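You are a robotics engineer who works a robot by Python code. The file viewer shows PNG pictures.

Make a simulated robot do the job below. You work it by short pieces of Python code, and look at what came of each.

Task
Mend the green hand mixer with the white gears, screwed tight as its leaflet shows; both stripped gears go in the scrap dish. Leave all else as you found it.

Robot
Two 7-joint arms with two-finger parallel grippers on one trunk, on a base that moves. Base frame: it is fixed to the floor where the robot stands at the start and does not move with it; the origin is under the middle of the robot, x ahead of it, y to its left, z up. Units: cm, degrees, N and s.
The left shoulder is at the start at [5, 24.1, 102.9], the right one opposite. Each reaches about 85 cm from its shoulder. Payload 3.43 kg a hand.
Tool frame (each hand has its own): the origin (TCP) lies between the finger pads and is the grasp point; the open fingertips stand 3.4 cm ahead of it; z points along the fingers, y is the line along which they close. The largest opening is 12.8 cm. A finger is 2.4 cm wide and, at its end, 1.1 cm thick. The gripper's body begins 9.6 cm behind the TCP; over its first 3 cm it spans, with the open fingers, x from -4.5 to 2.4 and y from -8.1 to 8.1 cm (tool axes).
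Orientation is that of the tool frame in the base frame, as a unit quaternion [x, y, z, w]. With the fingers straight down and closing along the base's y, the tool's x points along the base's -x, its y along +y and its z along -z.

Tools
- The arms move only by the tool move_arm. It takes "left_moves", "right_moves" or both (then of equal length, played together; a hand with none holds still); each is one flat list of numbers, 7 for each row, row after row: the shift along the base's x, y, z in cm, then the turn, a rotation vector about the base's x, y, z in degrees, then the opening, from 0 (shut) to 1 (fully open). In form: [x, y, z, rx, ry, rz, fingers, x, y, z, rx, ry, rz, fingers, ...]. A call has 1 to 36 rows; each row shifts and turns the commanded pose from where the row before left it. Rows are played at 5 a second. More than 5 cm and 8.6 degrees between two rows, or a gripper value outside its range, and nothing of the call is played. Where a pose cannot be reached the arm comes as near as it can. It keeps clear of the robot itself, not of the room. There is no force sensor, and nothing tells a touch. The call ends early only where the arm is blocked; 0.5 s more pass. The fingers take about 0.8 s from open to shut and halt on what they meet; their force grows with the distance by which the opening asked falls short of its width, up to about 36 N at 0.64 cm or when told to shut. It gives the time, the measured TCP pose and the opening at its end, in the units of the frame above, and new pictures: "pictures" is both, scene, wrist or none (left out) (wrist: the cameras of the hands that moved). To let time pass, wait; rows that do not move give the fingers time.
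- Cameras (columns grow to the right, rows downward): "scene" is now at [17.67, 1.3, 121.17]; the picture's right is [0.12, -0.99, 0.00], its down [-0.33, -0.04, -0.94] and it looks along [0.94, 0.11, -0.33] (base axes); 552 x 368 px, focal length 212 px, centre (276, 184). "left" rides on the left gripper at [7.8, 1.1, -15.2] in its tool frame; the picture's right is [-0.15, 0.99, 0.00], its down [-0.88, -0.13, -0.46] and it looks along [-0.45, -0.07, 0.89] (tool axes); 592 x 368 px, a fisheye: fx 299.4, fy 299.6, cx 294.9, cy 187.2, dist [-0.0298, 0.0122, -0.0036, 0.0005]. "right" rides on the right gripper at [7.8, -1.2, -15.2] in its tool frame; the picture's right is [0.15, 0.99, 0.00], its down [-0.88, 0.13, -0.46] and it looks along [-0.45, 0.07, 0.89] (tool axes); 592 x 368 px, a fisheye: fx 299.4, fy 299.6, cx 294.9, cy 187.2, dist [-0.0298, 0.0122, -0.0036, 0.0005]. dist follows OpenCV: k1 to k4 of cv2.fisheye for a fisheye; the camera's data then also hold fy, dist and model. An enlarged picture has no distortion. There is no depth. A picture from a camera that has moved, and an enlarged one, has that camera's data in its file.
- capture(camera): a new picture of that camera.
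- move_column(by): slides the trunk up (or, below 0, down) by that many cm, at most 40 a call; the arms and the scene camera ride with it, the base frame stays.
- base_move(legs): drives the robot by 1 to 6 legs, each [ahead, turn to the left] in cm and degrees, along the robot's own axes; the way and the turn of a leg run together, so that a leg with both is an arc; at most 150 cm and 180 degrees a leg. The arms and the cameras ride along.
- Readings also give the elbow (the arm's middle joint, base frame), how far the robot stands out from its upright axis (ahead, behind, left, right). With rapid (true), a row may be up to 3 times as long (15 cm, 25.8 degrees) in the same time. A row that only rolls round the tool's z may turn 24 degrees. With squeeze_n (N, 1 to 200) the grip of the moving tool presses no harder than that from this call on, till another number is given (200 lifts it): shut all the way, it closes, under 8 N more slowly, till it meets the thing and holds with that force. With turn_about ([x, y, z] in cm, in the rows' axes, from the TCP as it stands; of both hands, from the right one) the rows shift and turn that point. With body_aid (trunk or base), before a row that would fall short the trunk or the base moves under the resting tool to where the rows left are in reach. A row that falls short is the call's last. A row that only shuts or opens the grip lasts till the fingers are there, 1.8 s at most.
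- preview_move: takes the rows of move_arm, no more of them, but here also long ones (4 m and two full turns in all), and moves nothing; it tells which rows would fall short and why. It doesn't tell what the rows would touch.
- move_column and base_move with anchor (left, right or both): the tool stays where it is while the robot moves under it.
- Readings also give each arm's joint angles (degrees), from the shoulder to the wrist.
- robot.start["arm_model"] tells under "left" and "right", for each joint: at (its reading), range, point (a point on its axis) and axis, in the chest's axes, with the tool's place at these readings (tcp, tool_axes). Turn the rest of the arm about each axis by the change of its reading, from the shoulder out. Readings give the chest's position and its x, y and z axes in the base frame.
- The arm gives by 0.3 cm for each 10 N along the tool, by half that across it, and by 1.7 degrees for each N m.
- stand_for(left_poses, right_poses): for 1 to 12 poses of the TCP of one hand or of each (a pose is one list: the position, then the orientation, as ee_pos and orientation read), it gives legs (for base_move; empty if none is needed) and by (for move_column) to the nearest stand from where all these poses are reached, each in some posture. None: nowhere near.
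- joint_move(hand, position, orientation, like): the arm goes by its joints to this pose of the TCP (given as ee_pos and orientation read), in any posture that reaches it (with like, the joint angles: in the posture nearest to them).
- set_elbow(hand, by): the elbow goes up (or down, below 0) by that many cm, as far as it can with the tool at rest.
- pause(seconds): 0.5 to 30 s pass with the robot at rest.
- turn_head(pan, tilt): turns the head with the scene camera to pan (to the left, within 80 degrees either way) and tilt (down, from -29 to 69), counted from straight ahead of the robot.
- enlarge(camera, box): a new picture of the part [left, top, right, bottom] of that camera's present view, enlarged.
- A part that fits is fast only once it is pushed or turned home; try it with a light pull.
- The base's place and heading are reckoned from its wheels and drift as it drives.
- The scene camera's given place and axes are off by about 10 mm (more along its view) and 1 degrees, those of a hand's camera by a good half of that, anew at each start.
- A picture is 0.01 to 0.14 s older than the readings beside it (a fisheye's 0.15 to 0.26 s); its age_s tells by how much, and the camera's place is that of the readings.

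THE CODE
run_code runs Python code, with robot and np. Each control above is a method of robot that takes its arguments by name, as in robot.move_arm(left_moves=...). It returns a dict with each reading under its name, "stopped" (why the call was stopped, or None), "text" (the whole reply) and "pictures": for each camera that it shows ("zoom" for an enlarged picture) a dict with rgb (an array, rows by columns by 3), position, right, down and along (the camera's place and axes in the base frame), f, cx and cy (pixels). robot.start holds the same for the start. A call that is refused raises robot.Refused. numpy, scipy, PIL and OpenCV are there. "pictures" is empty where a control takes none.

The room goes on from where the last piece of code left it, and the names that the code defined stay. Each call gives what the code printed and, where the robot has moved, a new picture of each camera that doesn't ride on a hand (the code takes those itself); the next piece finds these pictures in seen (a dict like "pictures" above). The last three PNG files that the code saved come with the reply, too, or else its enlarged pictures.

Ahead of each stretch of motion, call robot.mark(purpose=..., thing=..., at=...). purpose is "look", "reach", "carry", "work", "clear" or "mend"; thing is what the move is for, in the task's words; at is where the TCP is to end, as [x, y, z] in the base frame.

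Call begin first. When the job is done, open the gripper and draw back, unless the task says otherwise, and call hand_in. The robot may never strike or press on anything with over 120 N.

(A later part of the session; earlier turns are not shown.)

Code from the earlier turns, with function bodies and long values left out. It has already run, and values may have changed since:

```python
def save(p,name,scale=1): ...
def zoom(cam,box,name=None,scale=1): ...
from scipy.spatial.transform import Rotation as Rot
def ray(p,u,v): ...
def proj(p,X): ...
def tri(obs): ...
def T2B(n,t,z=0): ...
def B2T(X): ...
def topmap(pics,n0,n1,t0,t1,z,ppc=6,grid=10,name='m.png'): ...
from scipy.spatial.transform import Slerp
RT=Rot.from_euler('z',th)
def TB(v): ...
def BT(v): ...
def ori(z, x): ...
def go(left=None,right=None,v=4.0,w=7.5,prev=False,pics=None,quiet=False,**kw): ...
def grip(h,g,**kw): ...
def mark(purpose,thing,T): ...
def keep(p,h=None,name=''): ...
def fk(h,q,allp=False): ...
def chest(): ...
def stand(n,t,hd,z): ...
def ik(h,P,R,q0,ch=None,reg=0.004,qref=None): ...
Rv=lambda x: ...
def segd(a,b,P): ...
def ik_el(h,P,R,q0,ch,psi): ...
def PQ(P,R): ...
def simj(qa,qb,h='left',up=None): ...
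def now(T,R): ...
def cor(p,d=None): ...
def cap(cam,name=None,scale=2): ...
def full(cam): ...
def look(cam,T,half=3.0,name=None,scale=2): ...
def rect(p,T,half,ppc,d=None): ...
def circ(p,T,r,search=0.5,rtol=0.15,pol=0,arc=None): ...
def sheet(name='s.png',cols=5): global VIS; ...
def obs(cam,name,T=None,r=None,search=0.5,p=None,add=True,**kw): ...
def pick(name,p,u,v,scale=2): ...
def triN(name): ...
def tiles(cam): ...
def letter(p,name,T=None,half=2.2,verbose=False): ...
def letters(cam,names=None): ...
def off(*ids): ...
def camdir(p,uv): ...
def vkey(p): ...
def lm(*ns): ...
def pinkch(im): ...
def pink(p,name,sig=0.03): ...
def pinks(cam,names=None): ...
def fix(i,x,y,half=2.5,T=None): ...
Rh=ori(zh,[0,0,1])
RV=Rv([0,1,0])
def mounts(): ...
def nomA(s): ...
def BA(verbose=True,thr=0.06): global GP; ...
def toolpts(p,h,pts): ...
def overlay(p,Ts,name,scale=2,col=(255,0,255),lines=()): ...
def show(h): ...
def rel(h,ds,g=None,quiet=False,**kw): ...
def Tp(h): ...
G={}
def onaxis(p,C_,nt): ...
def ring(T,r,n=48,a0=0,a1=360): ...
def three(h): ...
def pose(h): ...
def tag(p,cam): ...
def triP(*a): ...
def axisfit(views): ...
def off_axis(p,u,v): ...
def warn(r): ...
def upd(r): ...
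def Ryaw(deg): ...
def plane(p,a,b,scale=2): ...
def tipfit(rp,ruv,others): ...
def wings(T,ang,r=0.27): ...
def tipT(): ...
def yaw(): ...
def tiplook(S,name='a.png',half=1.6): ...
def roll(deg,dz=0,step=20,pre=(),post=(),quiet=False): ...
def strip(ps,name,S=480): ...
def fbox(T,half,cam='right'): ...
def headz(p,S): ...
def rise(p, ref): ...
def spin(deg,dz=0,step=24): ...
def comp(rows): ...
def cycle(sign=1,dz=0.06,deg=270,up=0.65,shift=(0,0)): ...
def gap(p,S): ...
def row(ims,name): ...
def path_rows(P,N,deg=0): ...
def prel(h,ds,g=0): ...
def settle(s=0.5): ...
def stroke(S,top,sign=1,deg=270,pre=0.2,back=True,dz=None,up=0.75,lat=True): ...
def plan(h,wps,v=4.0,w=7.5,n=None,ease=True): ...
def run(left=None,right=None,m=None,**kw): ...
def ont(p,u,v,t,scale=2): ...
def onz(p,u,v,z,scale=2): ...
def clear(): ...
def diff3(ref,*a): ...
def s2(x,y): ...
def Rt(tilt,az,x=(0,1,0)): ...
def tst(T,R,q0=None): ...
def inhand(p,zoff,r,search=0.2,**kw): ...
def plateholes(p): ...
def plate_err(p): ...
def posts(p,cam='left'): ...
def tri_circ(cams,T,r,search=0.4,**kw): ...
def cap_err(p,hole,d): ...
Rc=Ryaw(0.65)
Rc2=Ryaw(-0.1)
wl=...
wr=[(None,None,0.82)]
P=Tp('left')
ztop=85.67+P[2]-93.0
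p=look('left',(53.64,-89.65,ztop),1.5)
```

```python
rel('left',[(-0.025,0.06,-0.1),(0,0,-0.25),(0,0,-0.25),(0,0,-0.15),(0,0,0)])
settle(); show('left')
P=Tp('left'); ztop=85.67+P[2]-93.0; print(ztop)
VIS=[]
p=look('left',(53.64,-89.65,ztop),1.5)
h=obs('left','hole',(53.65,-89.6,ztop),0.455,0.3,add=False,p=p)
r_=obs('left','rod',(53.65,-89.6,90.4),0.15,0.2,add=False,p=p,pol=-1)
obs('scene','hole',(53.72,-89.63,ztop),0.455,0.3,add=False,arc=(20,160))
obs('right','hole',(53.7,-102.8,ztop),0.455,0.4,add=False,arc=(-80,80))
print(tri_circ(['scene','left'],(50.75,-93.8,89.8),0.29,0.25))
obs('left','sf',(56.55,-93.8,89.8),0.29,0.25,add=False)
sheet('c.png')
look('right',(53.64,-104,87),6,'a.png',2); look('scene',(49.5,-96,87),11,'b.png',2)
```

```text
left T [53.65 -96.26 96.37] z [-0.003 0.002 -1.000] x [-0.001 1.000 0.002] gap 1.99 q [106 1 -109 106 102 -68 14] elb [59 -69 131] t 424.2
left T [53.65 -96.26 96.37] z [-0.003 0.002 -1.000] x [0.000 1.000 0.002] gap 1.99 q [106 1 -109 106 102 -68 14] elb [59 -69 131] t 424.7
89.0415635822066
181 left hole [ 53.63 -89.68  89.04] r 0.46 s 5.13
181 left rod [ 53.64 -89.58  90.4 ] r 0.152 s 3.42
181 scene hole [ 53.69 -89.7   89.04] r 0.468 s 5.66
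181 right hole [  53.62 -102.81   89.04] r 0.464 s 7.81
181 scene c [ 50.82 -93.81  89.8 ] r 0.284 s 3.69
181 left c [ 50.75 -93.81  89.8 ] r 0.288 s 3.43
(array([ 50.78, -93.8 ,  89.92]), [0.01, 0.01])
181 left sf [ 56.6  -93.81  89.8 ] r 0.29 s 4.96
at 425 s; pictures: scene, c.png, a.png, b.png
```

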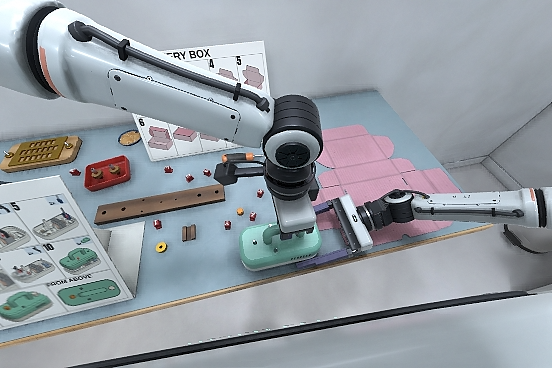

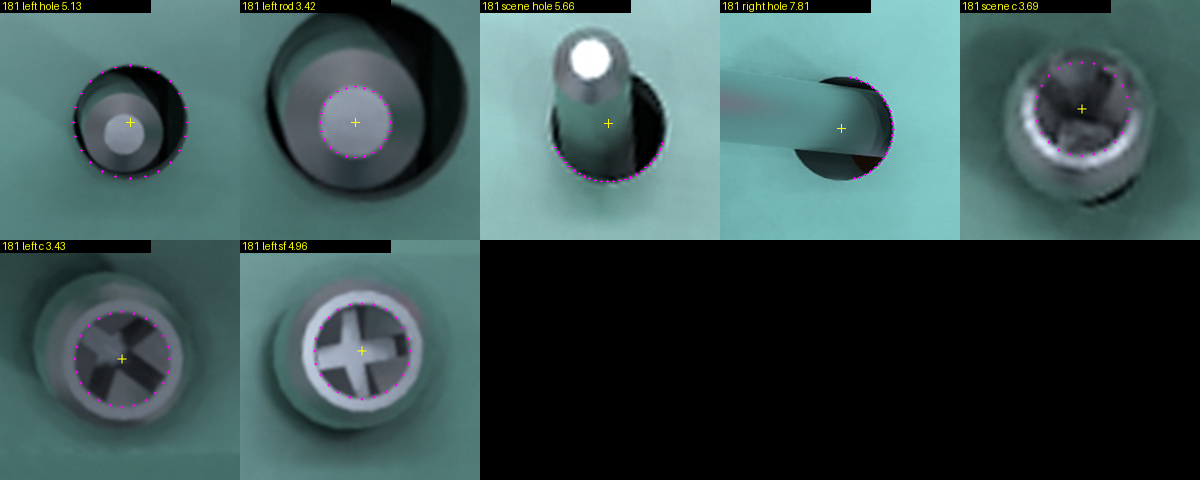

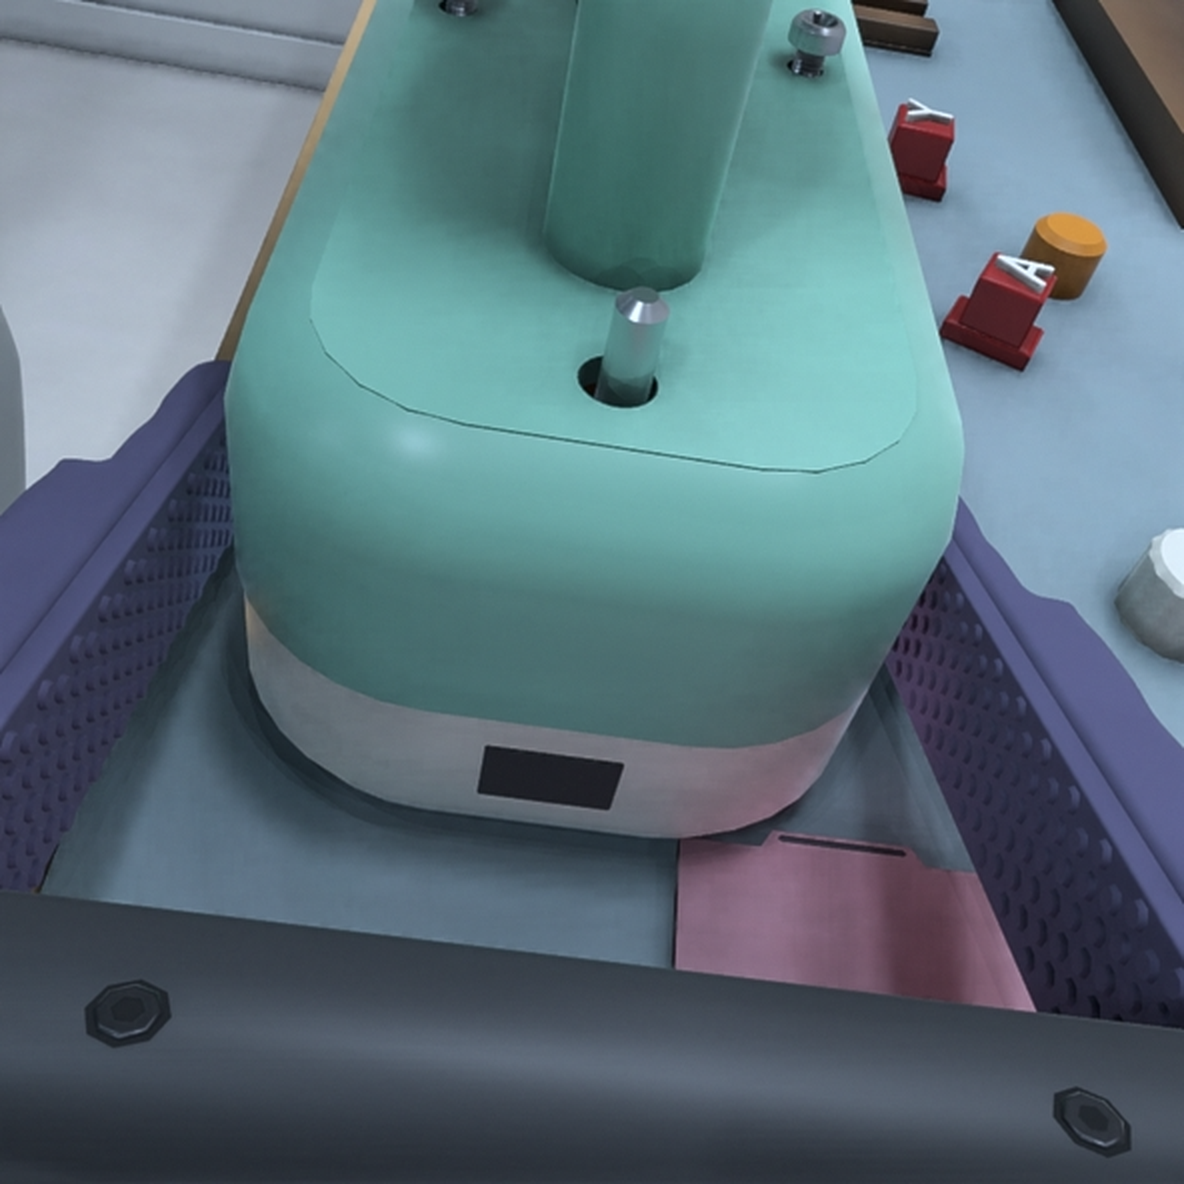

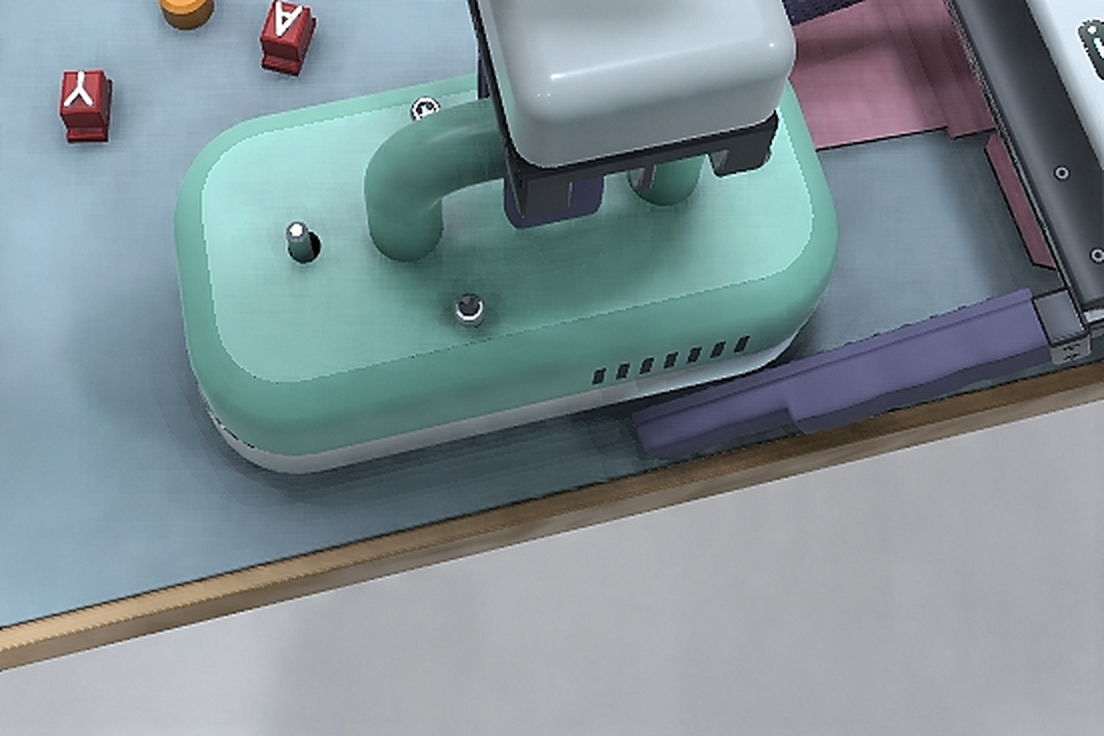

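```python
look('scene',(50.5,-88,85.4),3.2,'a.png',2); look('right',(53.64,-106,85.4),4.5,'b.png',2); look('left',(53.64,-86.5,86),6,'c.png',2)
for k in ('drv_pick','ho_left','ho_right','drv_lay'): print(k,BT(G[k][0]),G[k][1].as_matrix().T@np.eye(3))
```

```text
drv_pick [ 84.43 -92.11  85.91] [[-0.39  0.92  0.06]
 [ 0.91  0.37  0.19]
 [ 0.15  0.13 -0.98]]
ho_left [ 62.26 -95.3  109.5 ] [[ 0.69  0.72  0.  ]
 [ 0.72 -0.69  0.  ]
 [ 0.    0.   -1.  ]]
ho_right [ 62.15 -98.15 103.85] [[ 0.01 -0.    1.  ]
 [ 0.91  0.4  -0.01]
 [-0.4   0.91  0.  ]]
drv_lay [ 84.17 -92.17  85.95] [[-0.39  0.92  0.07]
 [ 0.91  0.37  0.19]
 [ 0.15  0.13 -0.98]]
at 425 s; pictures: a.png, b.png, c.png
```

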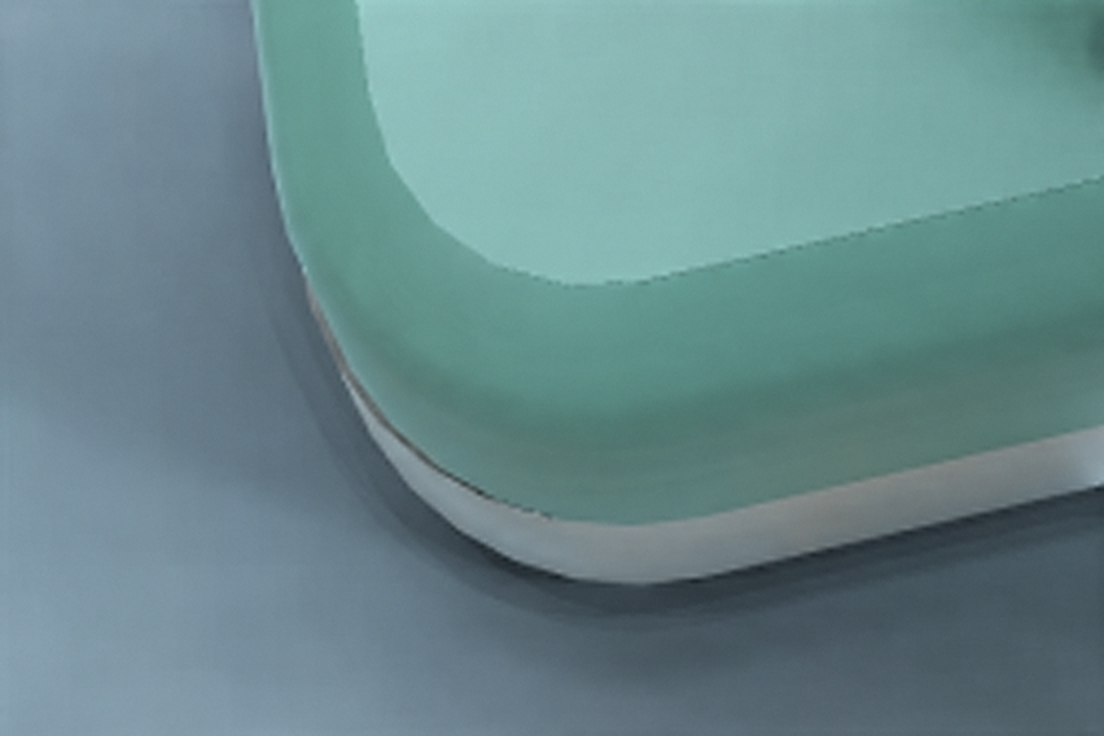

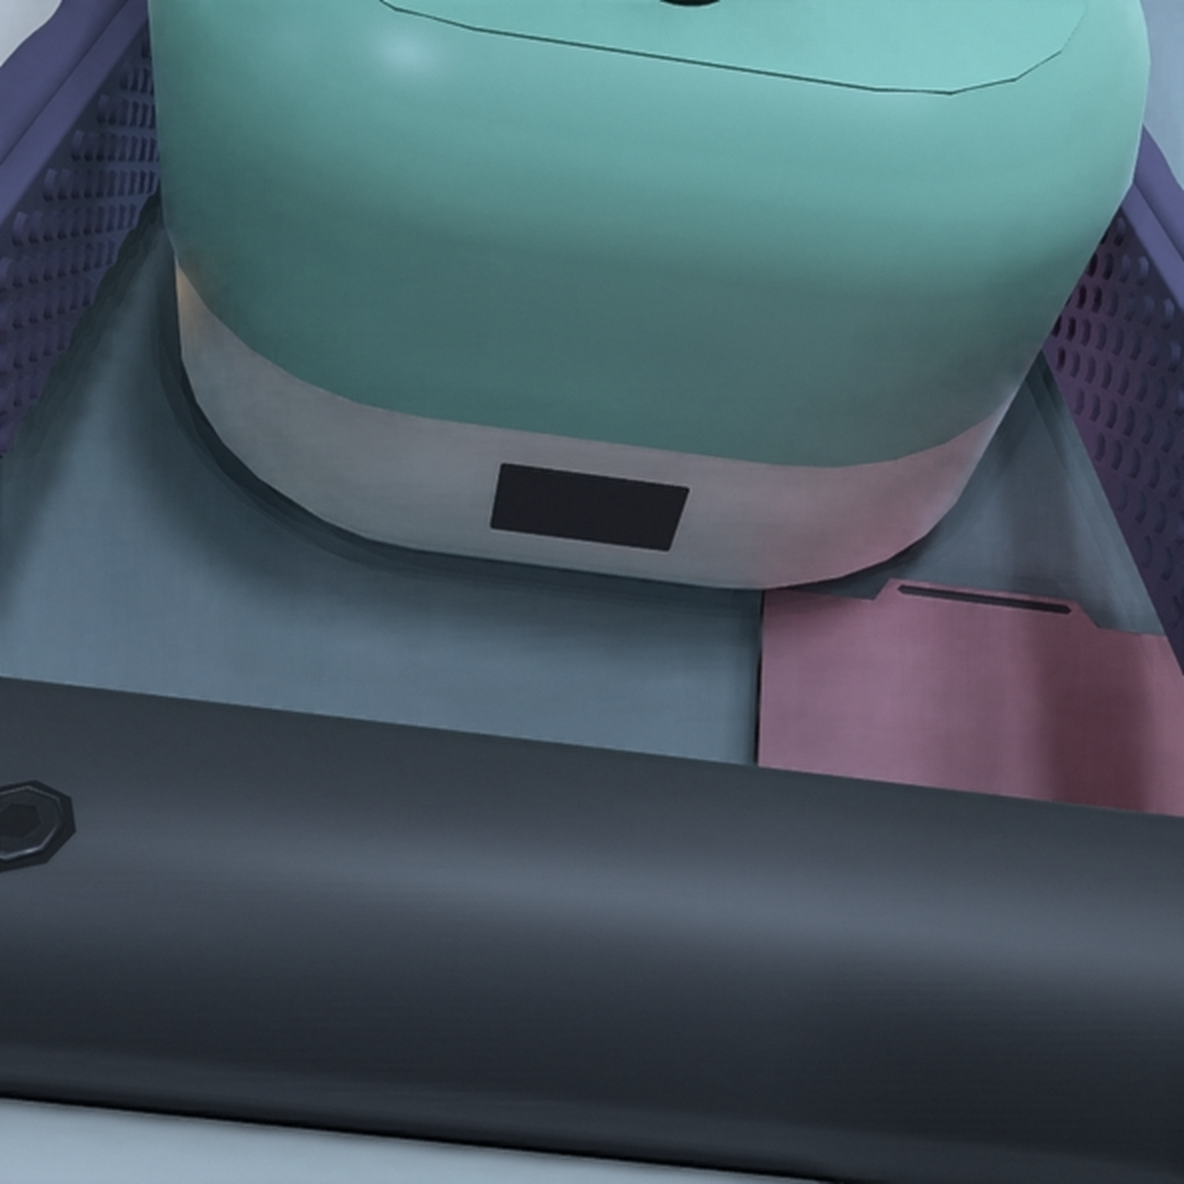

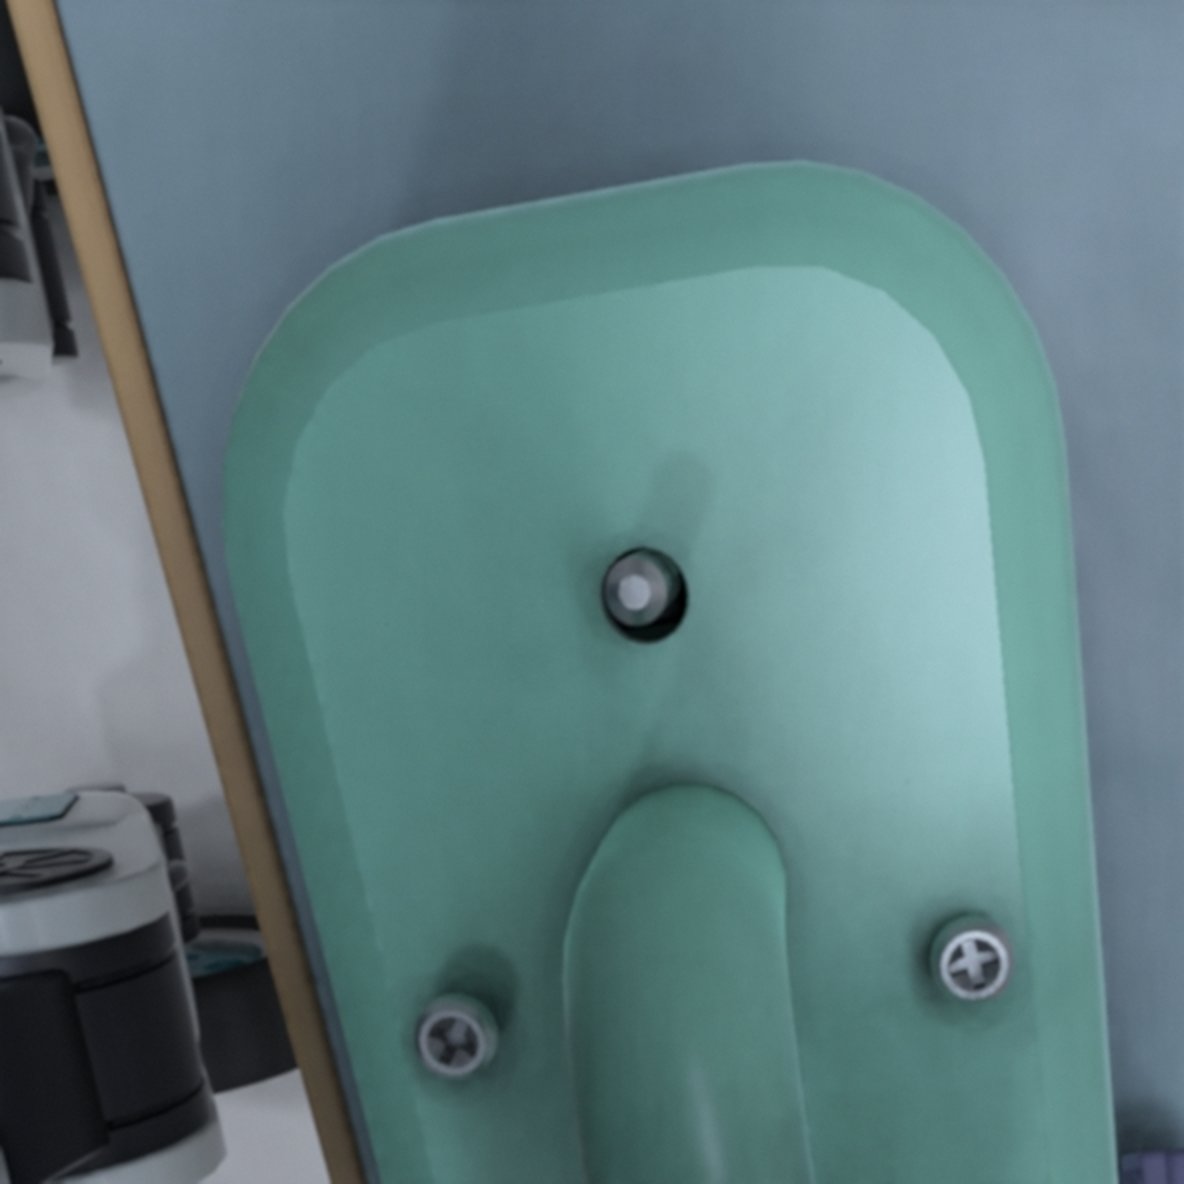

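```python
rel('left',[(0.035,0.05,0.1),(0,0.05,0),(0,0,-0.12),(0,0,0)])
settle(); show('left')
def covchk():
    global VIS
    VIS=[]
    obs('scene','hole',(53.72,-89.63,89.0),0.455,0.3,add=False,arc=(20,160))
    obs('right','hole',(53.7,-102.8,89.0),0.455,0.4,add=False,arc=(-80,80))
    obs('scene','sn',(50.8,-93.8,89.8),0.29,0.25,add=False)
    obs('scene','rod',(53.72,-89.62,90.4),0.15,0.2,add=False,pol=-1)
covchk()
p=look('left',(53.64,-89.65,89),1.5)
h=obs('left','hole',(53.65,-89.6,89.0),0.455,0.3,add=False,p=p)
r_=obs('left','rod',(53.65,-89.6,90.4),0.15,0.2,add=False,p=p,pol=-1)
sheet('c.png')
look('scene',(50.5,-88,85.4),3.2,'a.png',2); look('right',(53.64,-104,87),6,'b.png',2)
```

```text
left T [53.64 -96.11 96.39] z [-0.004 0.001 -1.000] x [0.000 1.000 0.001] gap 1.99 q [106 1 -109 106 102 -68 14] elb [59 -69 131] t 425.6
left T [53.65 -96.11 96.39] z [-0.004 0.001 -1.000] x [0.000 1.000 0.001] gap 1.99 q [106 1 -109 106 102 -68 14] elb [59 -69 131] t 426.1
181 scene hole [ 53.75 -89.54  89.  ] r 0.467 s 5.58
181 right hole [  53.68 -102.61   89.  ] r 0.466 s 7.48
181 scene sn [ 50.82 -93.81  89.8 ] r 0.284 s 3.92
181 scene rod [ 53.72 -89.59  90.4 ] r 0.155 s 4.84
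181 left hole [ 53.61 -89.55  89.  ] r 0.462 s 4.72
181 left rod [ 53.58 -89.6   90.4 ] r 0.152 s 3.23
at 426 s; pictures: scene, c.png, a.png, b.png
```

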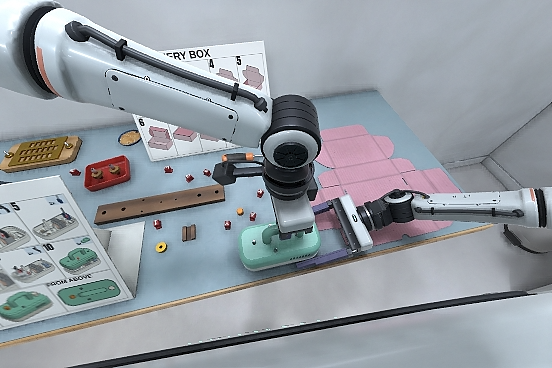

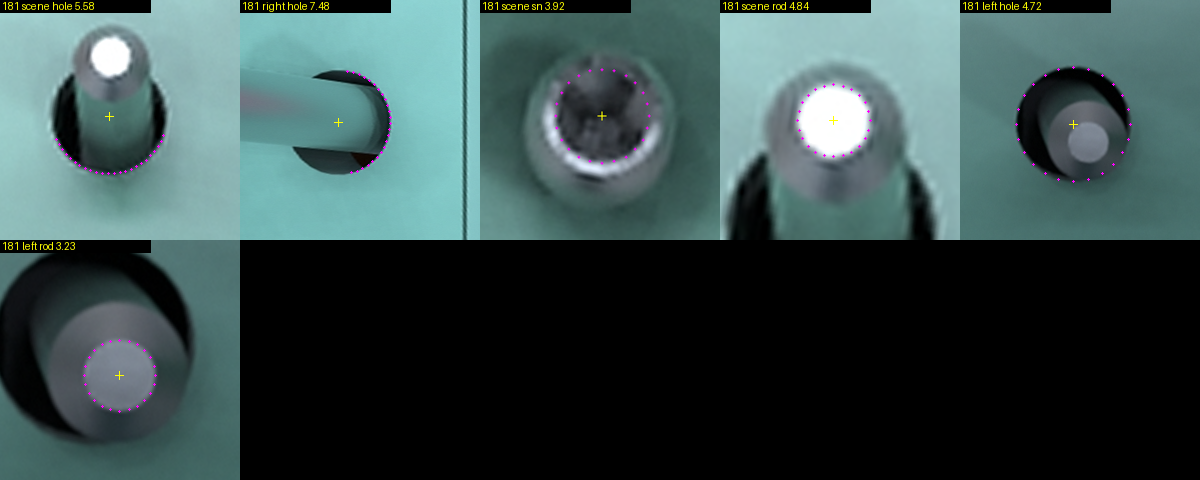

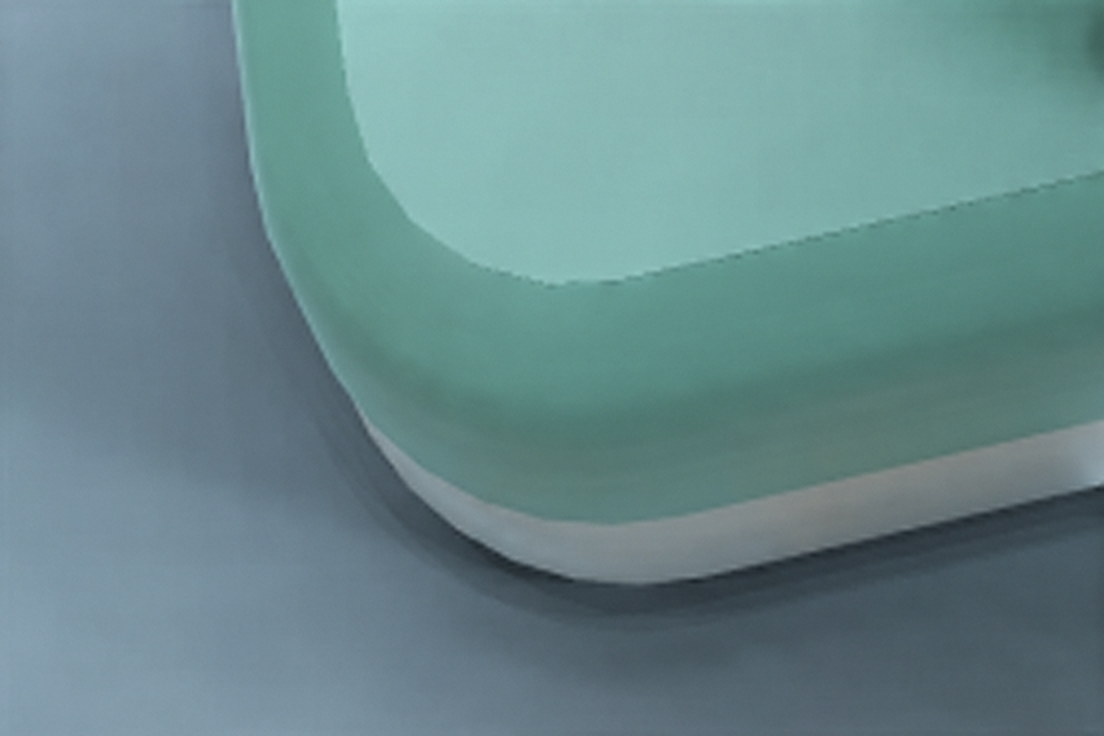

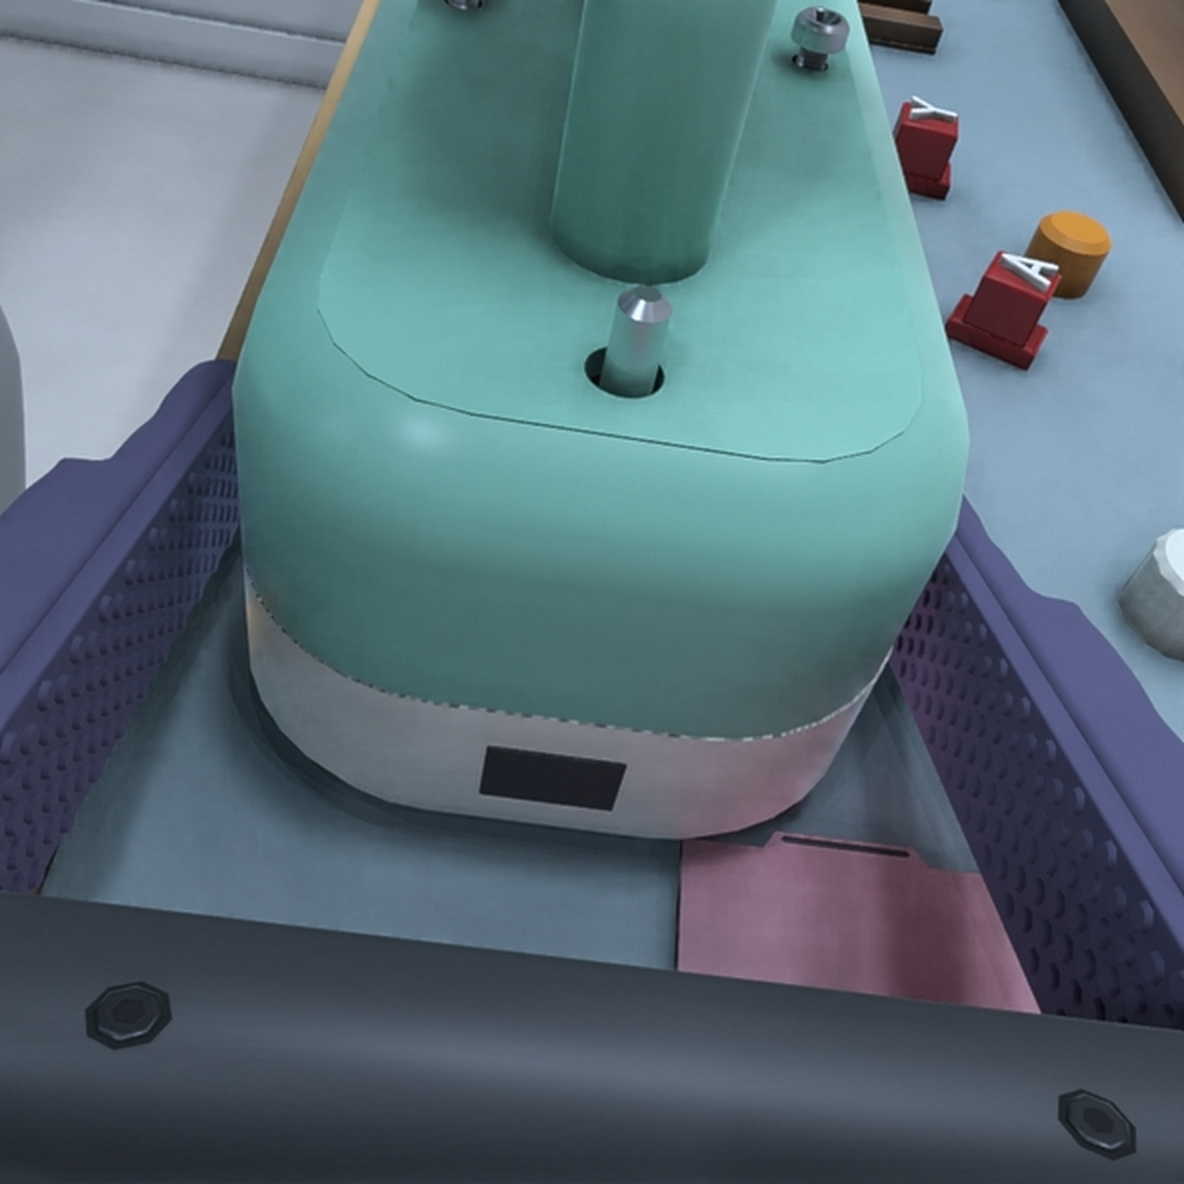

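```python
rel('left',[(0,-0.045,0),(0,0,0),(0,0,0)])
mark('clear','green cover',(59,-86,117))
grip('left',0.33); settle(); show('left')
covchk()
p=look('left',(53.64,-89.65,89),1.5)
h=obs('left','hole',(53.65,-89.6,89.0),0.455,0.3,add=False,p=p)
r_=obs('left','rod',(53.65,-89.6,90.4),0.15,0.2,add=False,p=p,pol=-1)
sheet('c.png')
look('right',(53.64,-104,87),6,'b.png',2)
look('right',(84.4,-94,83),12,'a.png',2)
```

```text
left T [53.68 -96.12 96.40] z [-0.003 0.000 -1.000] x [-0.000 1.000 0.000] gap 1.99 q [106 1 -109 106 102 -68 14] elb [59 -69 131] t 426.8
left gap 4.2 None
left T [53.64 -96.05 96.21] z [-0.004 0.001 -1.000] x [0.000 1.000 0.001] gap 4.2 q [106 1 -110 106 101 -68 14] elb [59 -69 131] t 428.1
181 scene hole [ 53.75 -89.54  89.  ] r 0.469 s 5.42
181 right hole [  53.7  -102.62   89.  ] r 0.466 s 7.34
181 scene sn [ 50.82 -93.82  89.8 ] r 0.285 s 3.92
181 scene rod [ 53.71 -89.6   90.4 ] r 0.156 s 4.92
181 left hole [ 53.61 -89.48  89.  ] r 0.462 s 4.9
181 left rod [ 53.58 -89.53  90.4 ] r 0.151 s 3.12
at 428 s; pictures: scene, c.png, b.png, a.png
```

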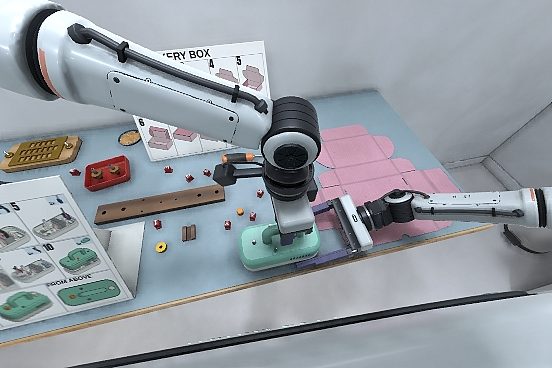

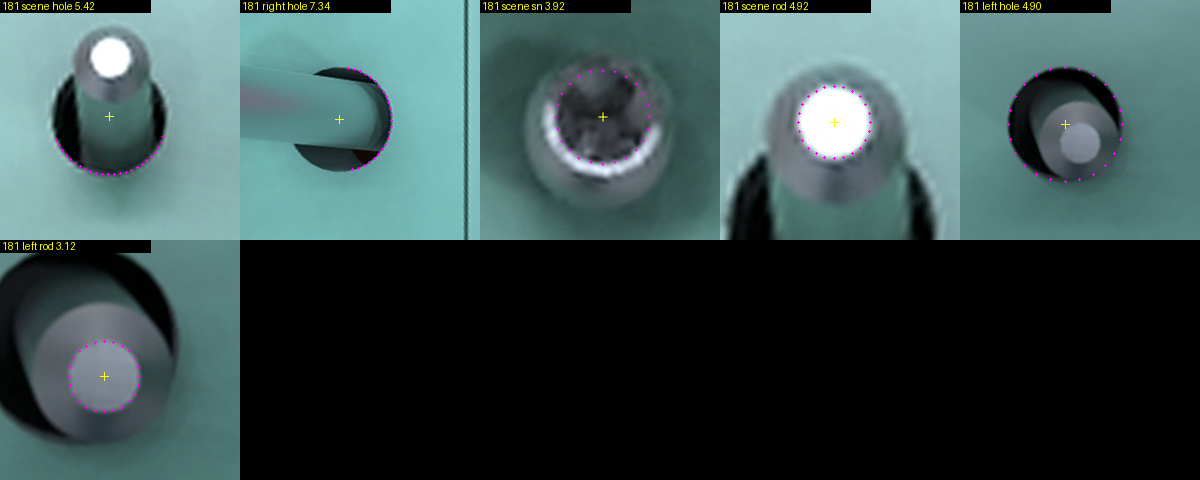

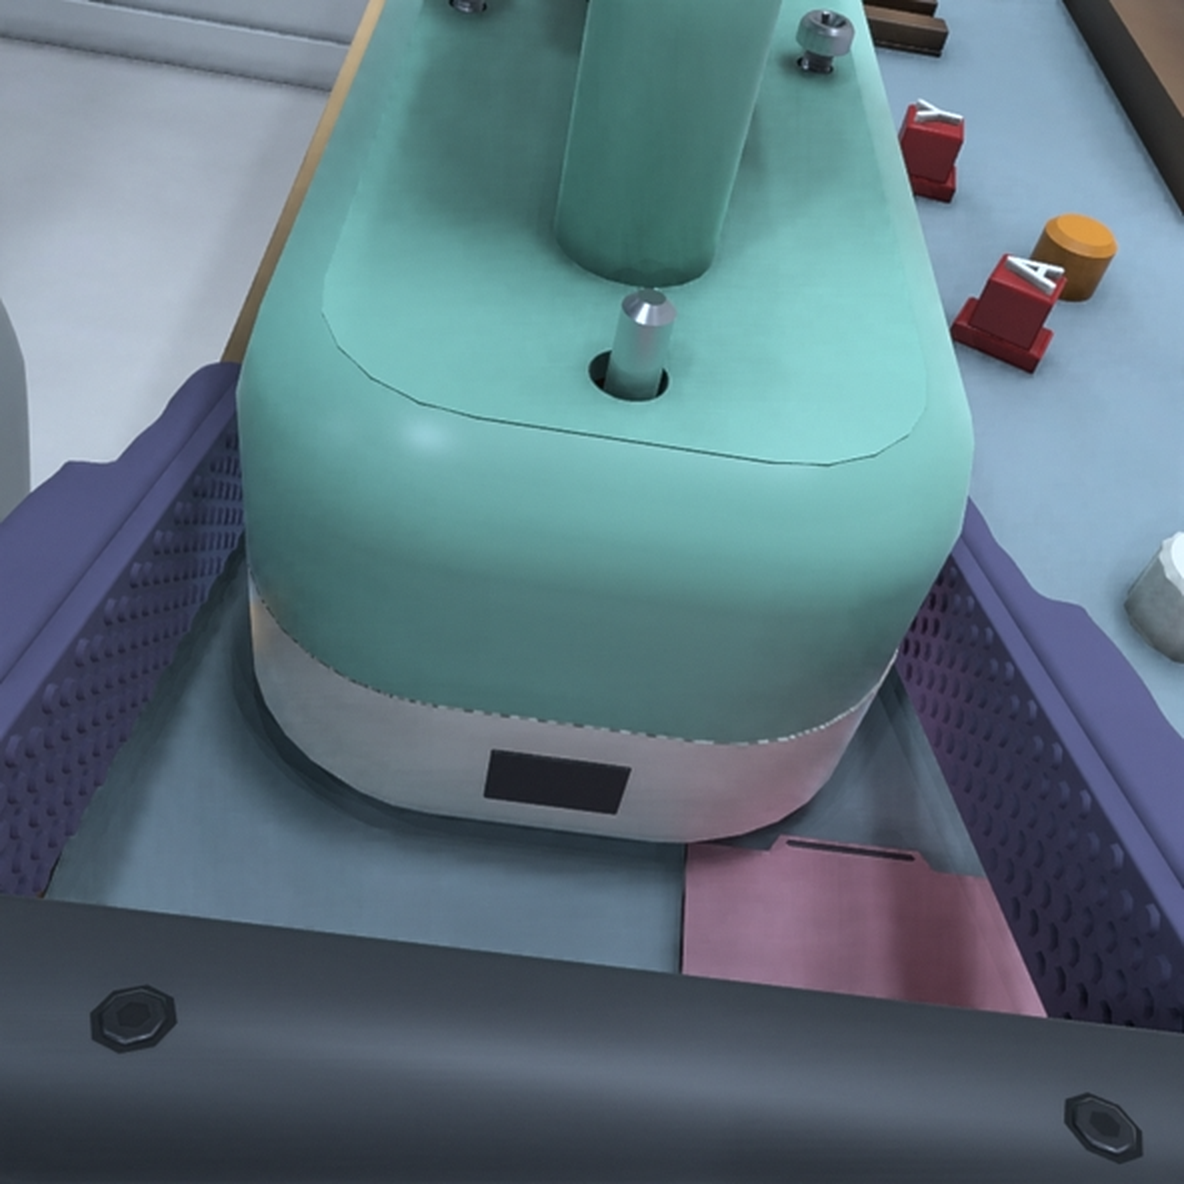

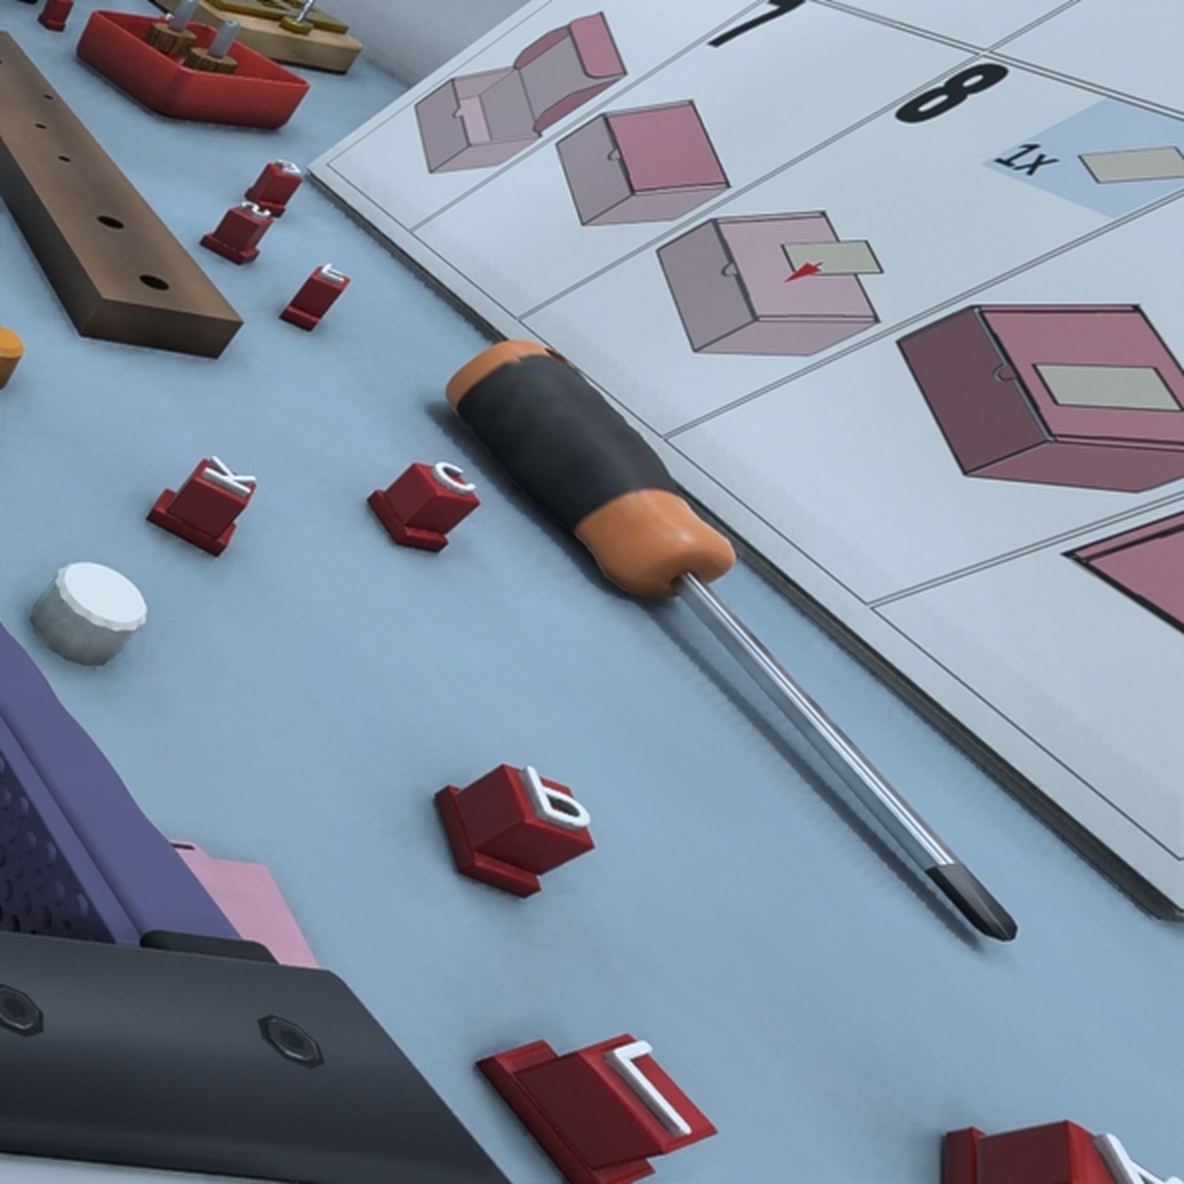

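```python
pR=look('right',(84.4,-94,83),12,'a.png',2)
pS=look('scene',(84.4,-94,83),13,'b.png',2)
pL=look('left',(84.4,-94,83),13,'c.png',2)
```

```text
at 428 s; pictures: a.png, b.png, c.png
```

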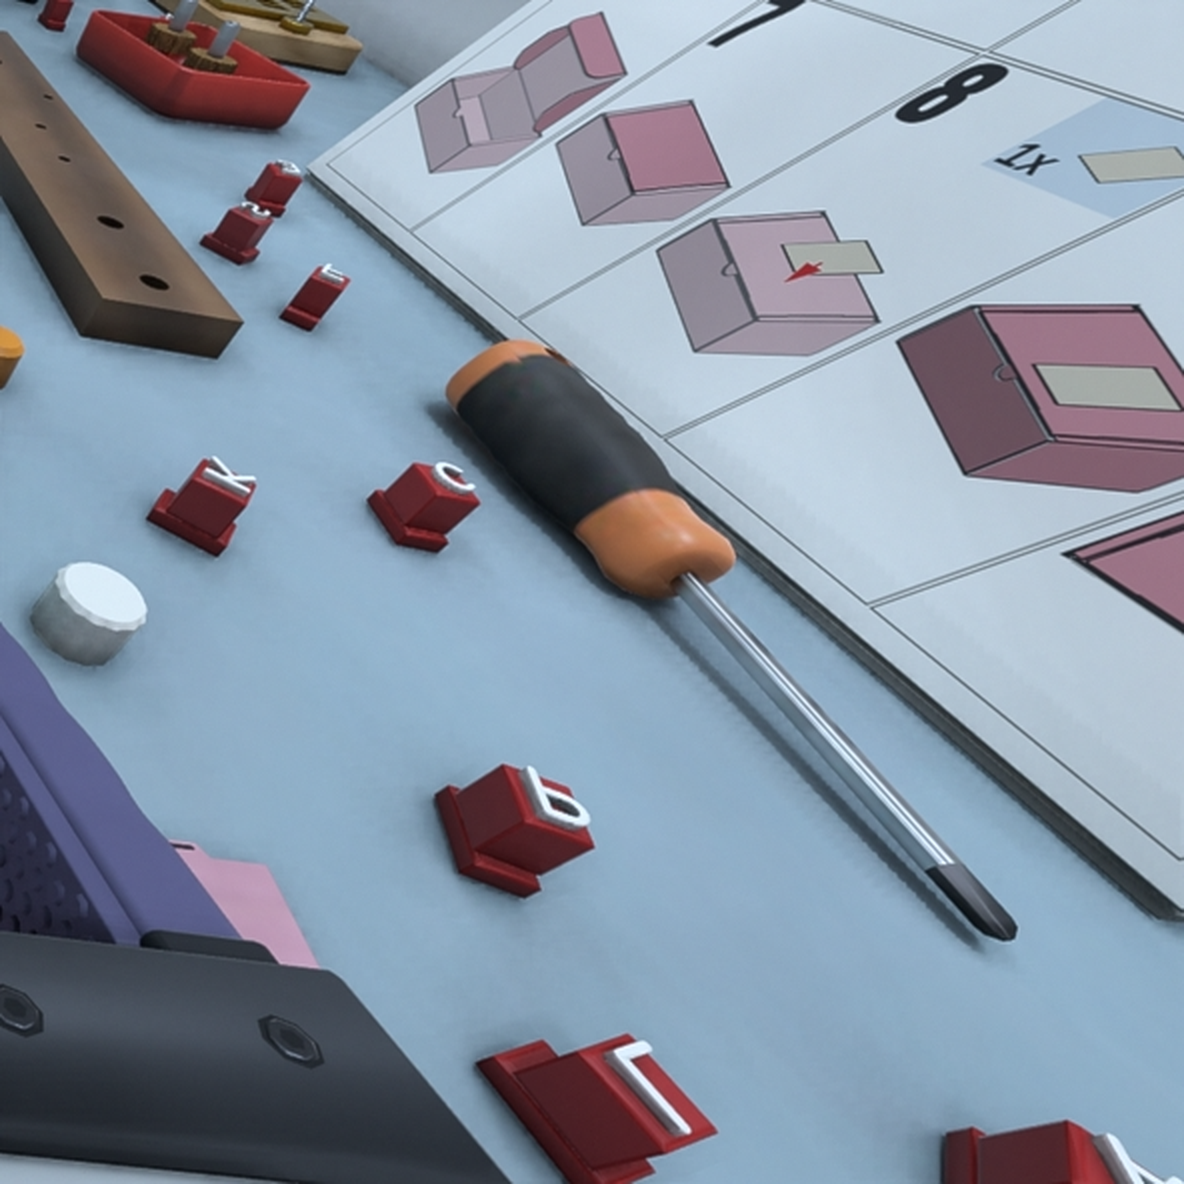

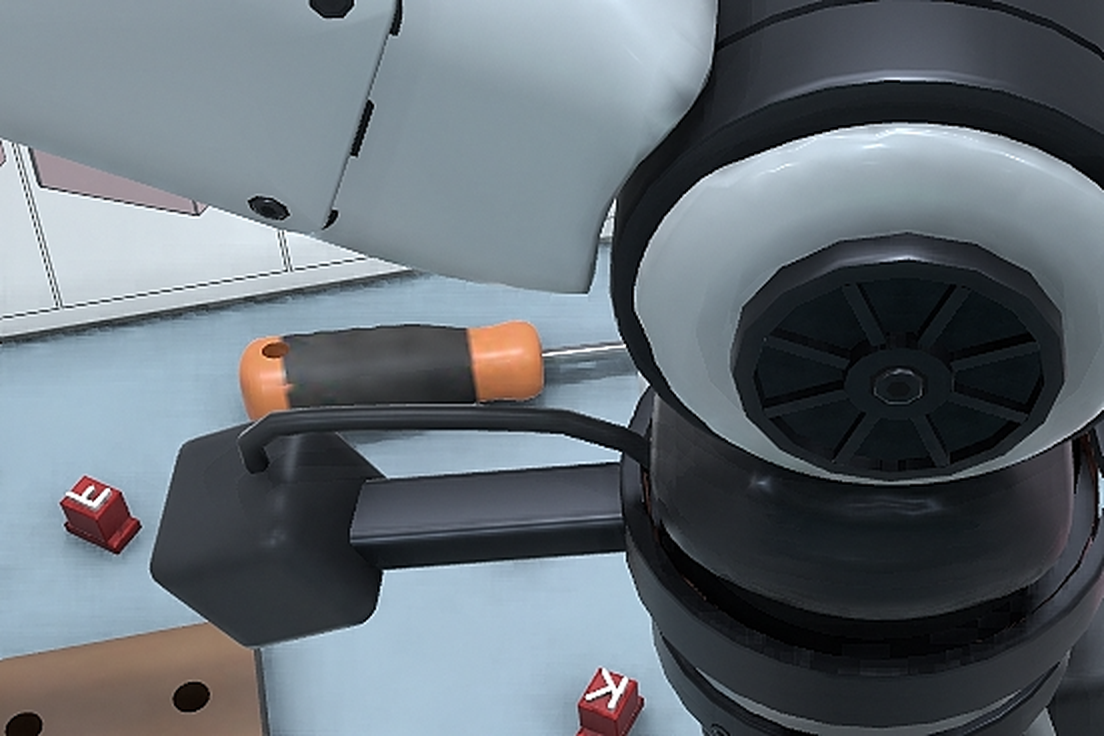

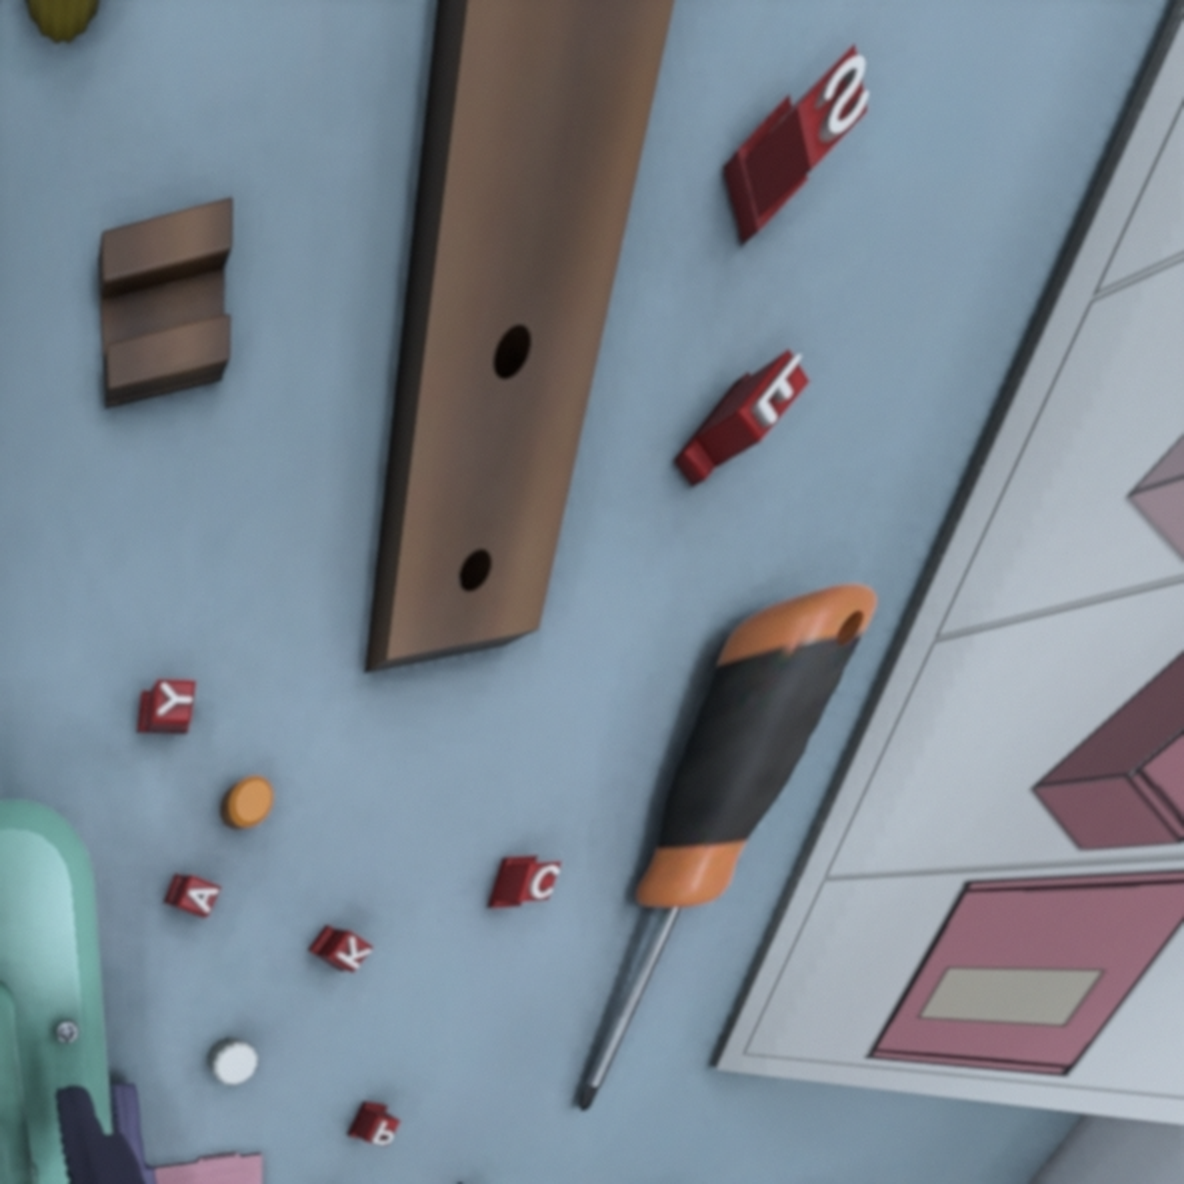

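```python
tip,e=triP((pR,1013,938),(pL,583,1107)); print('tip',tip,e)
sh,e=triP((pR,686,580),(pS,541,354),(pL,673,904)); print('shaft root',sh,e)
ax=(sh-tip)/np.linalg.norm(sh-tip); print(ax, np.degrees(np.arctan2(ax[0],ax[1])))
for k in ('drv_pick','drv_lay'):
    p_,R_=G[k]; M=(RT.inv()*R_).as_matrix(); print(k,BT(p_),'x',M[:,0],'z',M[:,2],'grasp pt',BT(p_+R_.apply([0,0,2.7])))
print('axis at 12.05',tip+ax*12.05)
```

```text
tip [  84.84 -103.89   82.38] [0.06, 0.06]
shaft root [ 85.03 -93.69  82.98] [0.02, 0.08, 0.07]
[0.02 1.   0.06] 1.092494620021201
drv_pick [ 84.43 -92.11  85.91] x [0.02 1.   0.06] z [ 0.19  0.06 -0.98] grasp pt [ 84.94 -91.95  83.26]
drv_lay [ 84.17 -92.17  85.95] x [0.01 1.   0.07] z [ 0.19  0.06 -0.98] grasp pt [ 84.68 -92.    83.31]
axis at 12.05 [ 85.06 -91.86  83.09]
at 428 s; pictures: none, as the robot has not moved
```

```python
Rp=G['drv_pick'][1]; zp=BT(Rp.apply([0,0,1])); PK=np.array([84.5,-92.08,86.08])
Rmid=Slerp([0,1],Rot.concatenate([Rh,Rp]))(0.35)
wr=[(TB((53.65,-107.5,87.6)),Rh,0.88,3.0),(TB((58,-111,96)),Rmid,0.7),(TB((74,-101,99)),Rp,0.3),(TB(PK-zp*7),Rp,0.28),(TB(PK),Rp,0.28,2.2)]
wl=[(TB((53.64,-96.05,101)),RV,0.33,2.5),(TB((56,-91,111)),RV,0.38),(TB((59,-86,117)),RV,0.38)]
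run(left=wl,right=wr,m=('reach','screwdriver',PK))
settle(); show('right'); print(clear())
cap('right','a.png'); pS=look('scene',(84.8,-92,84),7,'b.png',2); pL=look('left',(84.8,-92,84),7,'c.png',2)
```

```text
19 rows every row is in reach
left T [58.92 -86.03 116.84] z [-0.004 -0.002 -1.000] x [-0.001 1.000 -0.002] gap 4.87 q [122 24 -93 104 121 -92 -6] elb [54 -56 138] t 432.3
right T [84.31 -91.94 86.08] z [0.187 0.063 -0.980] x [0.020 0.997 0.068] gap 3.54 q [82 -8 -113 34 -80 61 -49] elb [56 -109 118] t 432.3
right T [84.36 -92.00 86.13] z [0.189 0.061 -0.980] x [0.021 0.998 0.066] gap 3.54 q [83 -8 -113 34 -80 61 -49] elb [56 -109 118] t 432.8
29.2
at 433 s; pictures: scene, a.png, b.png, c.png
```

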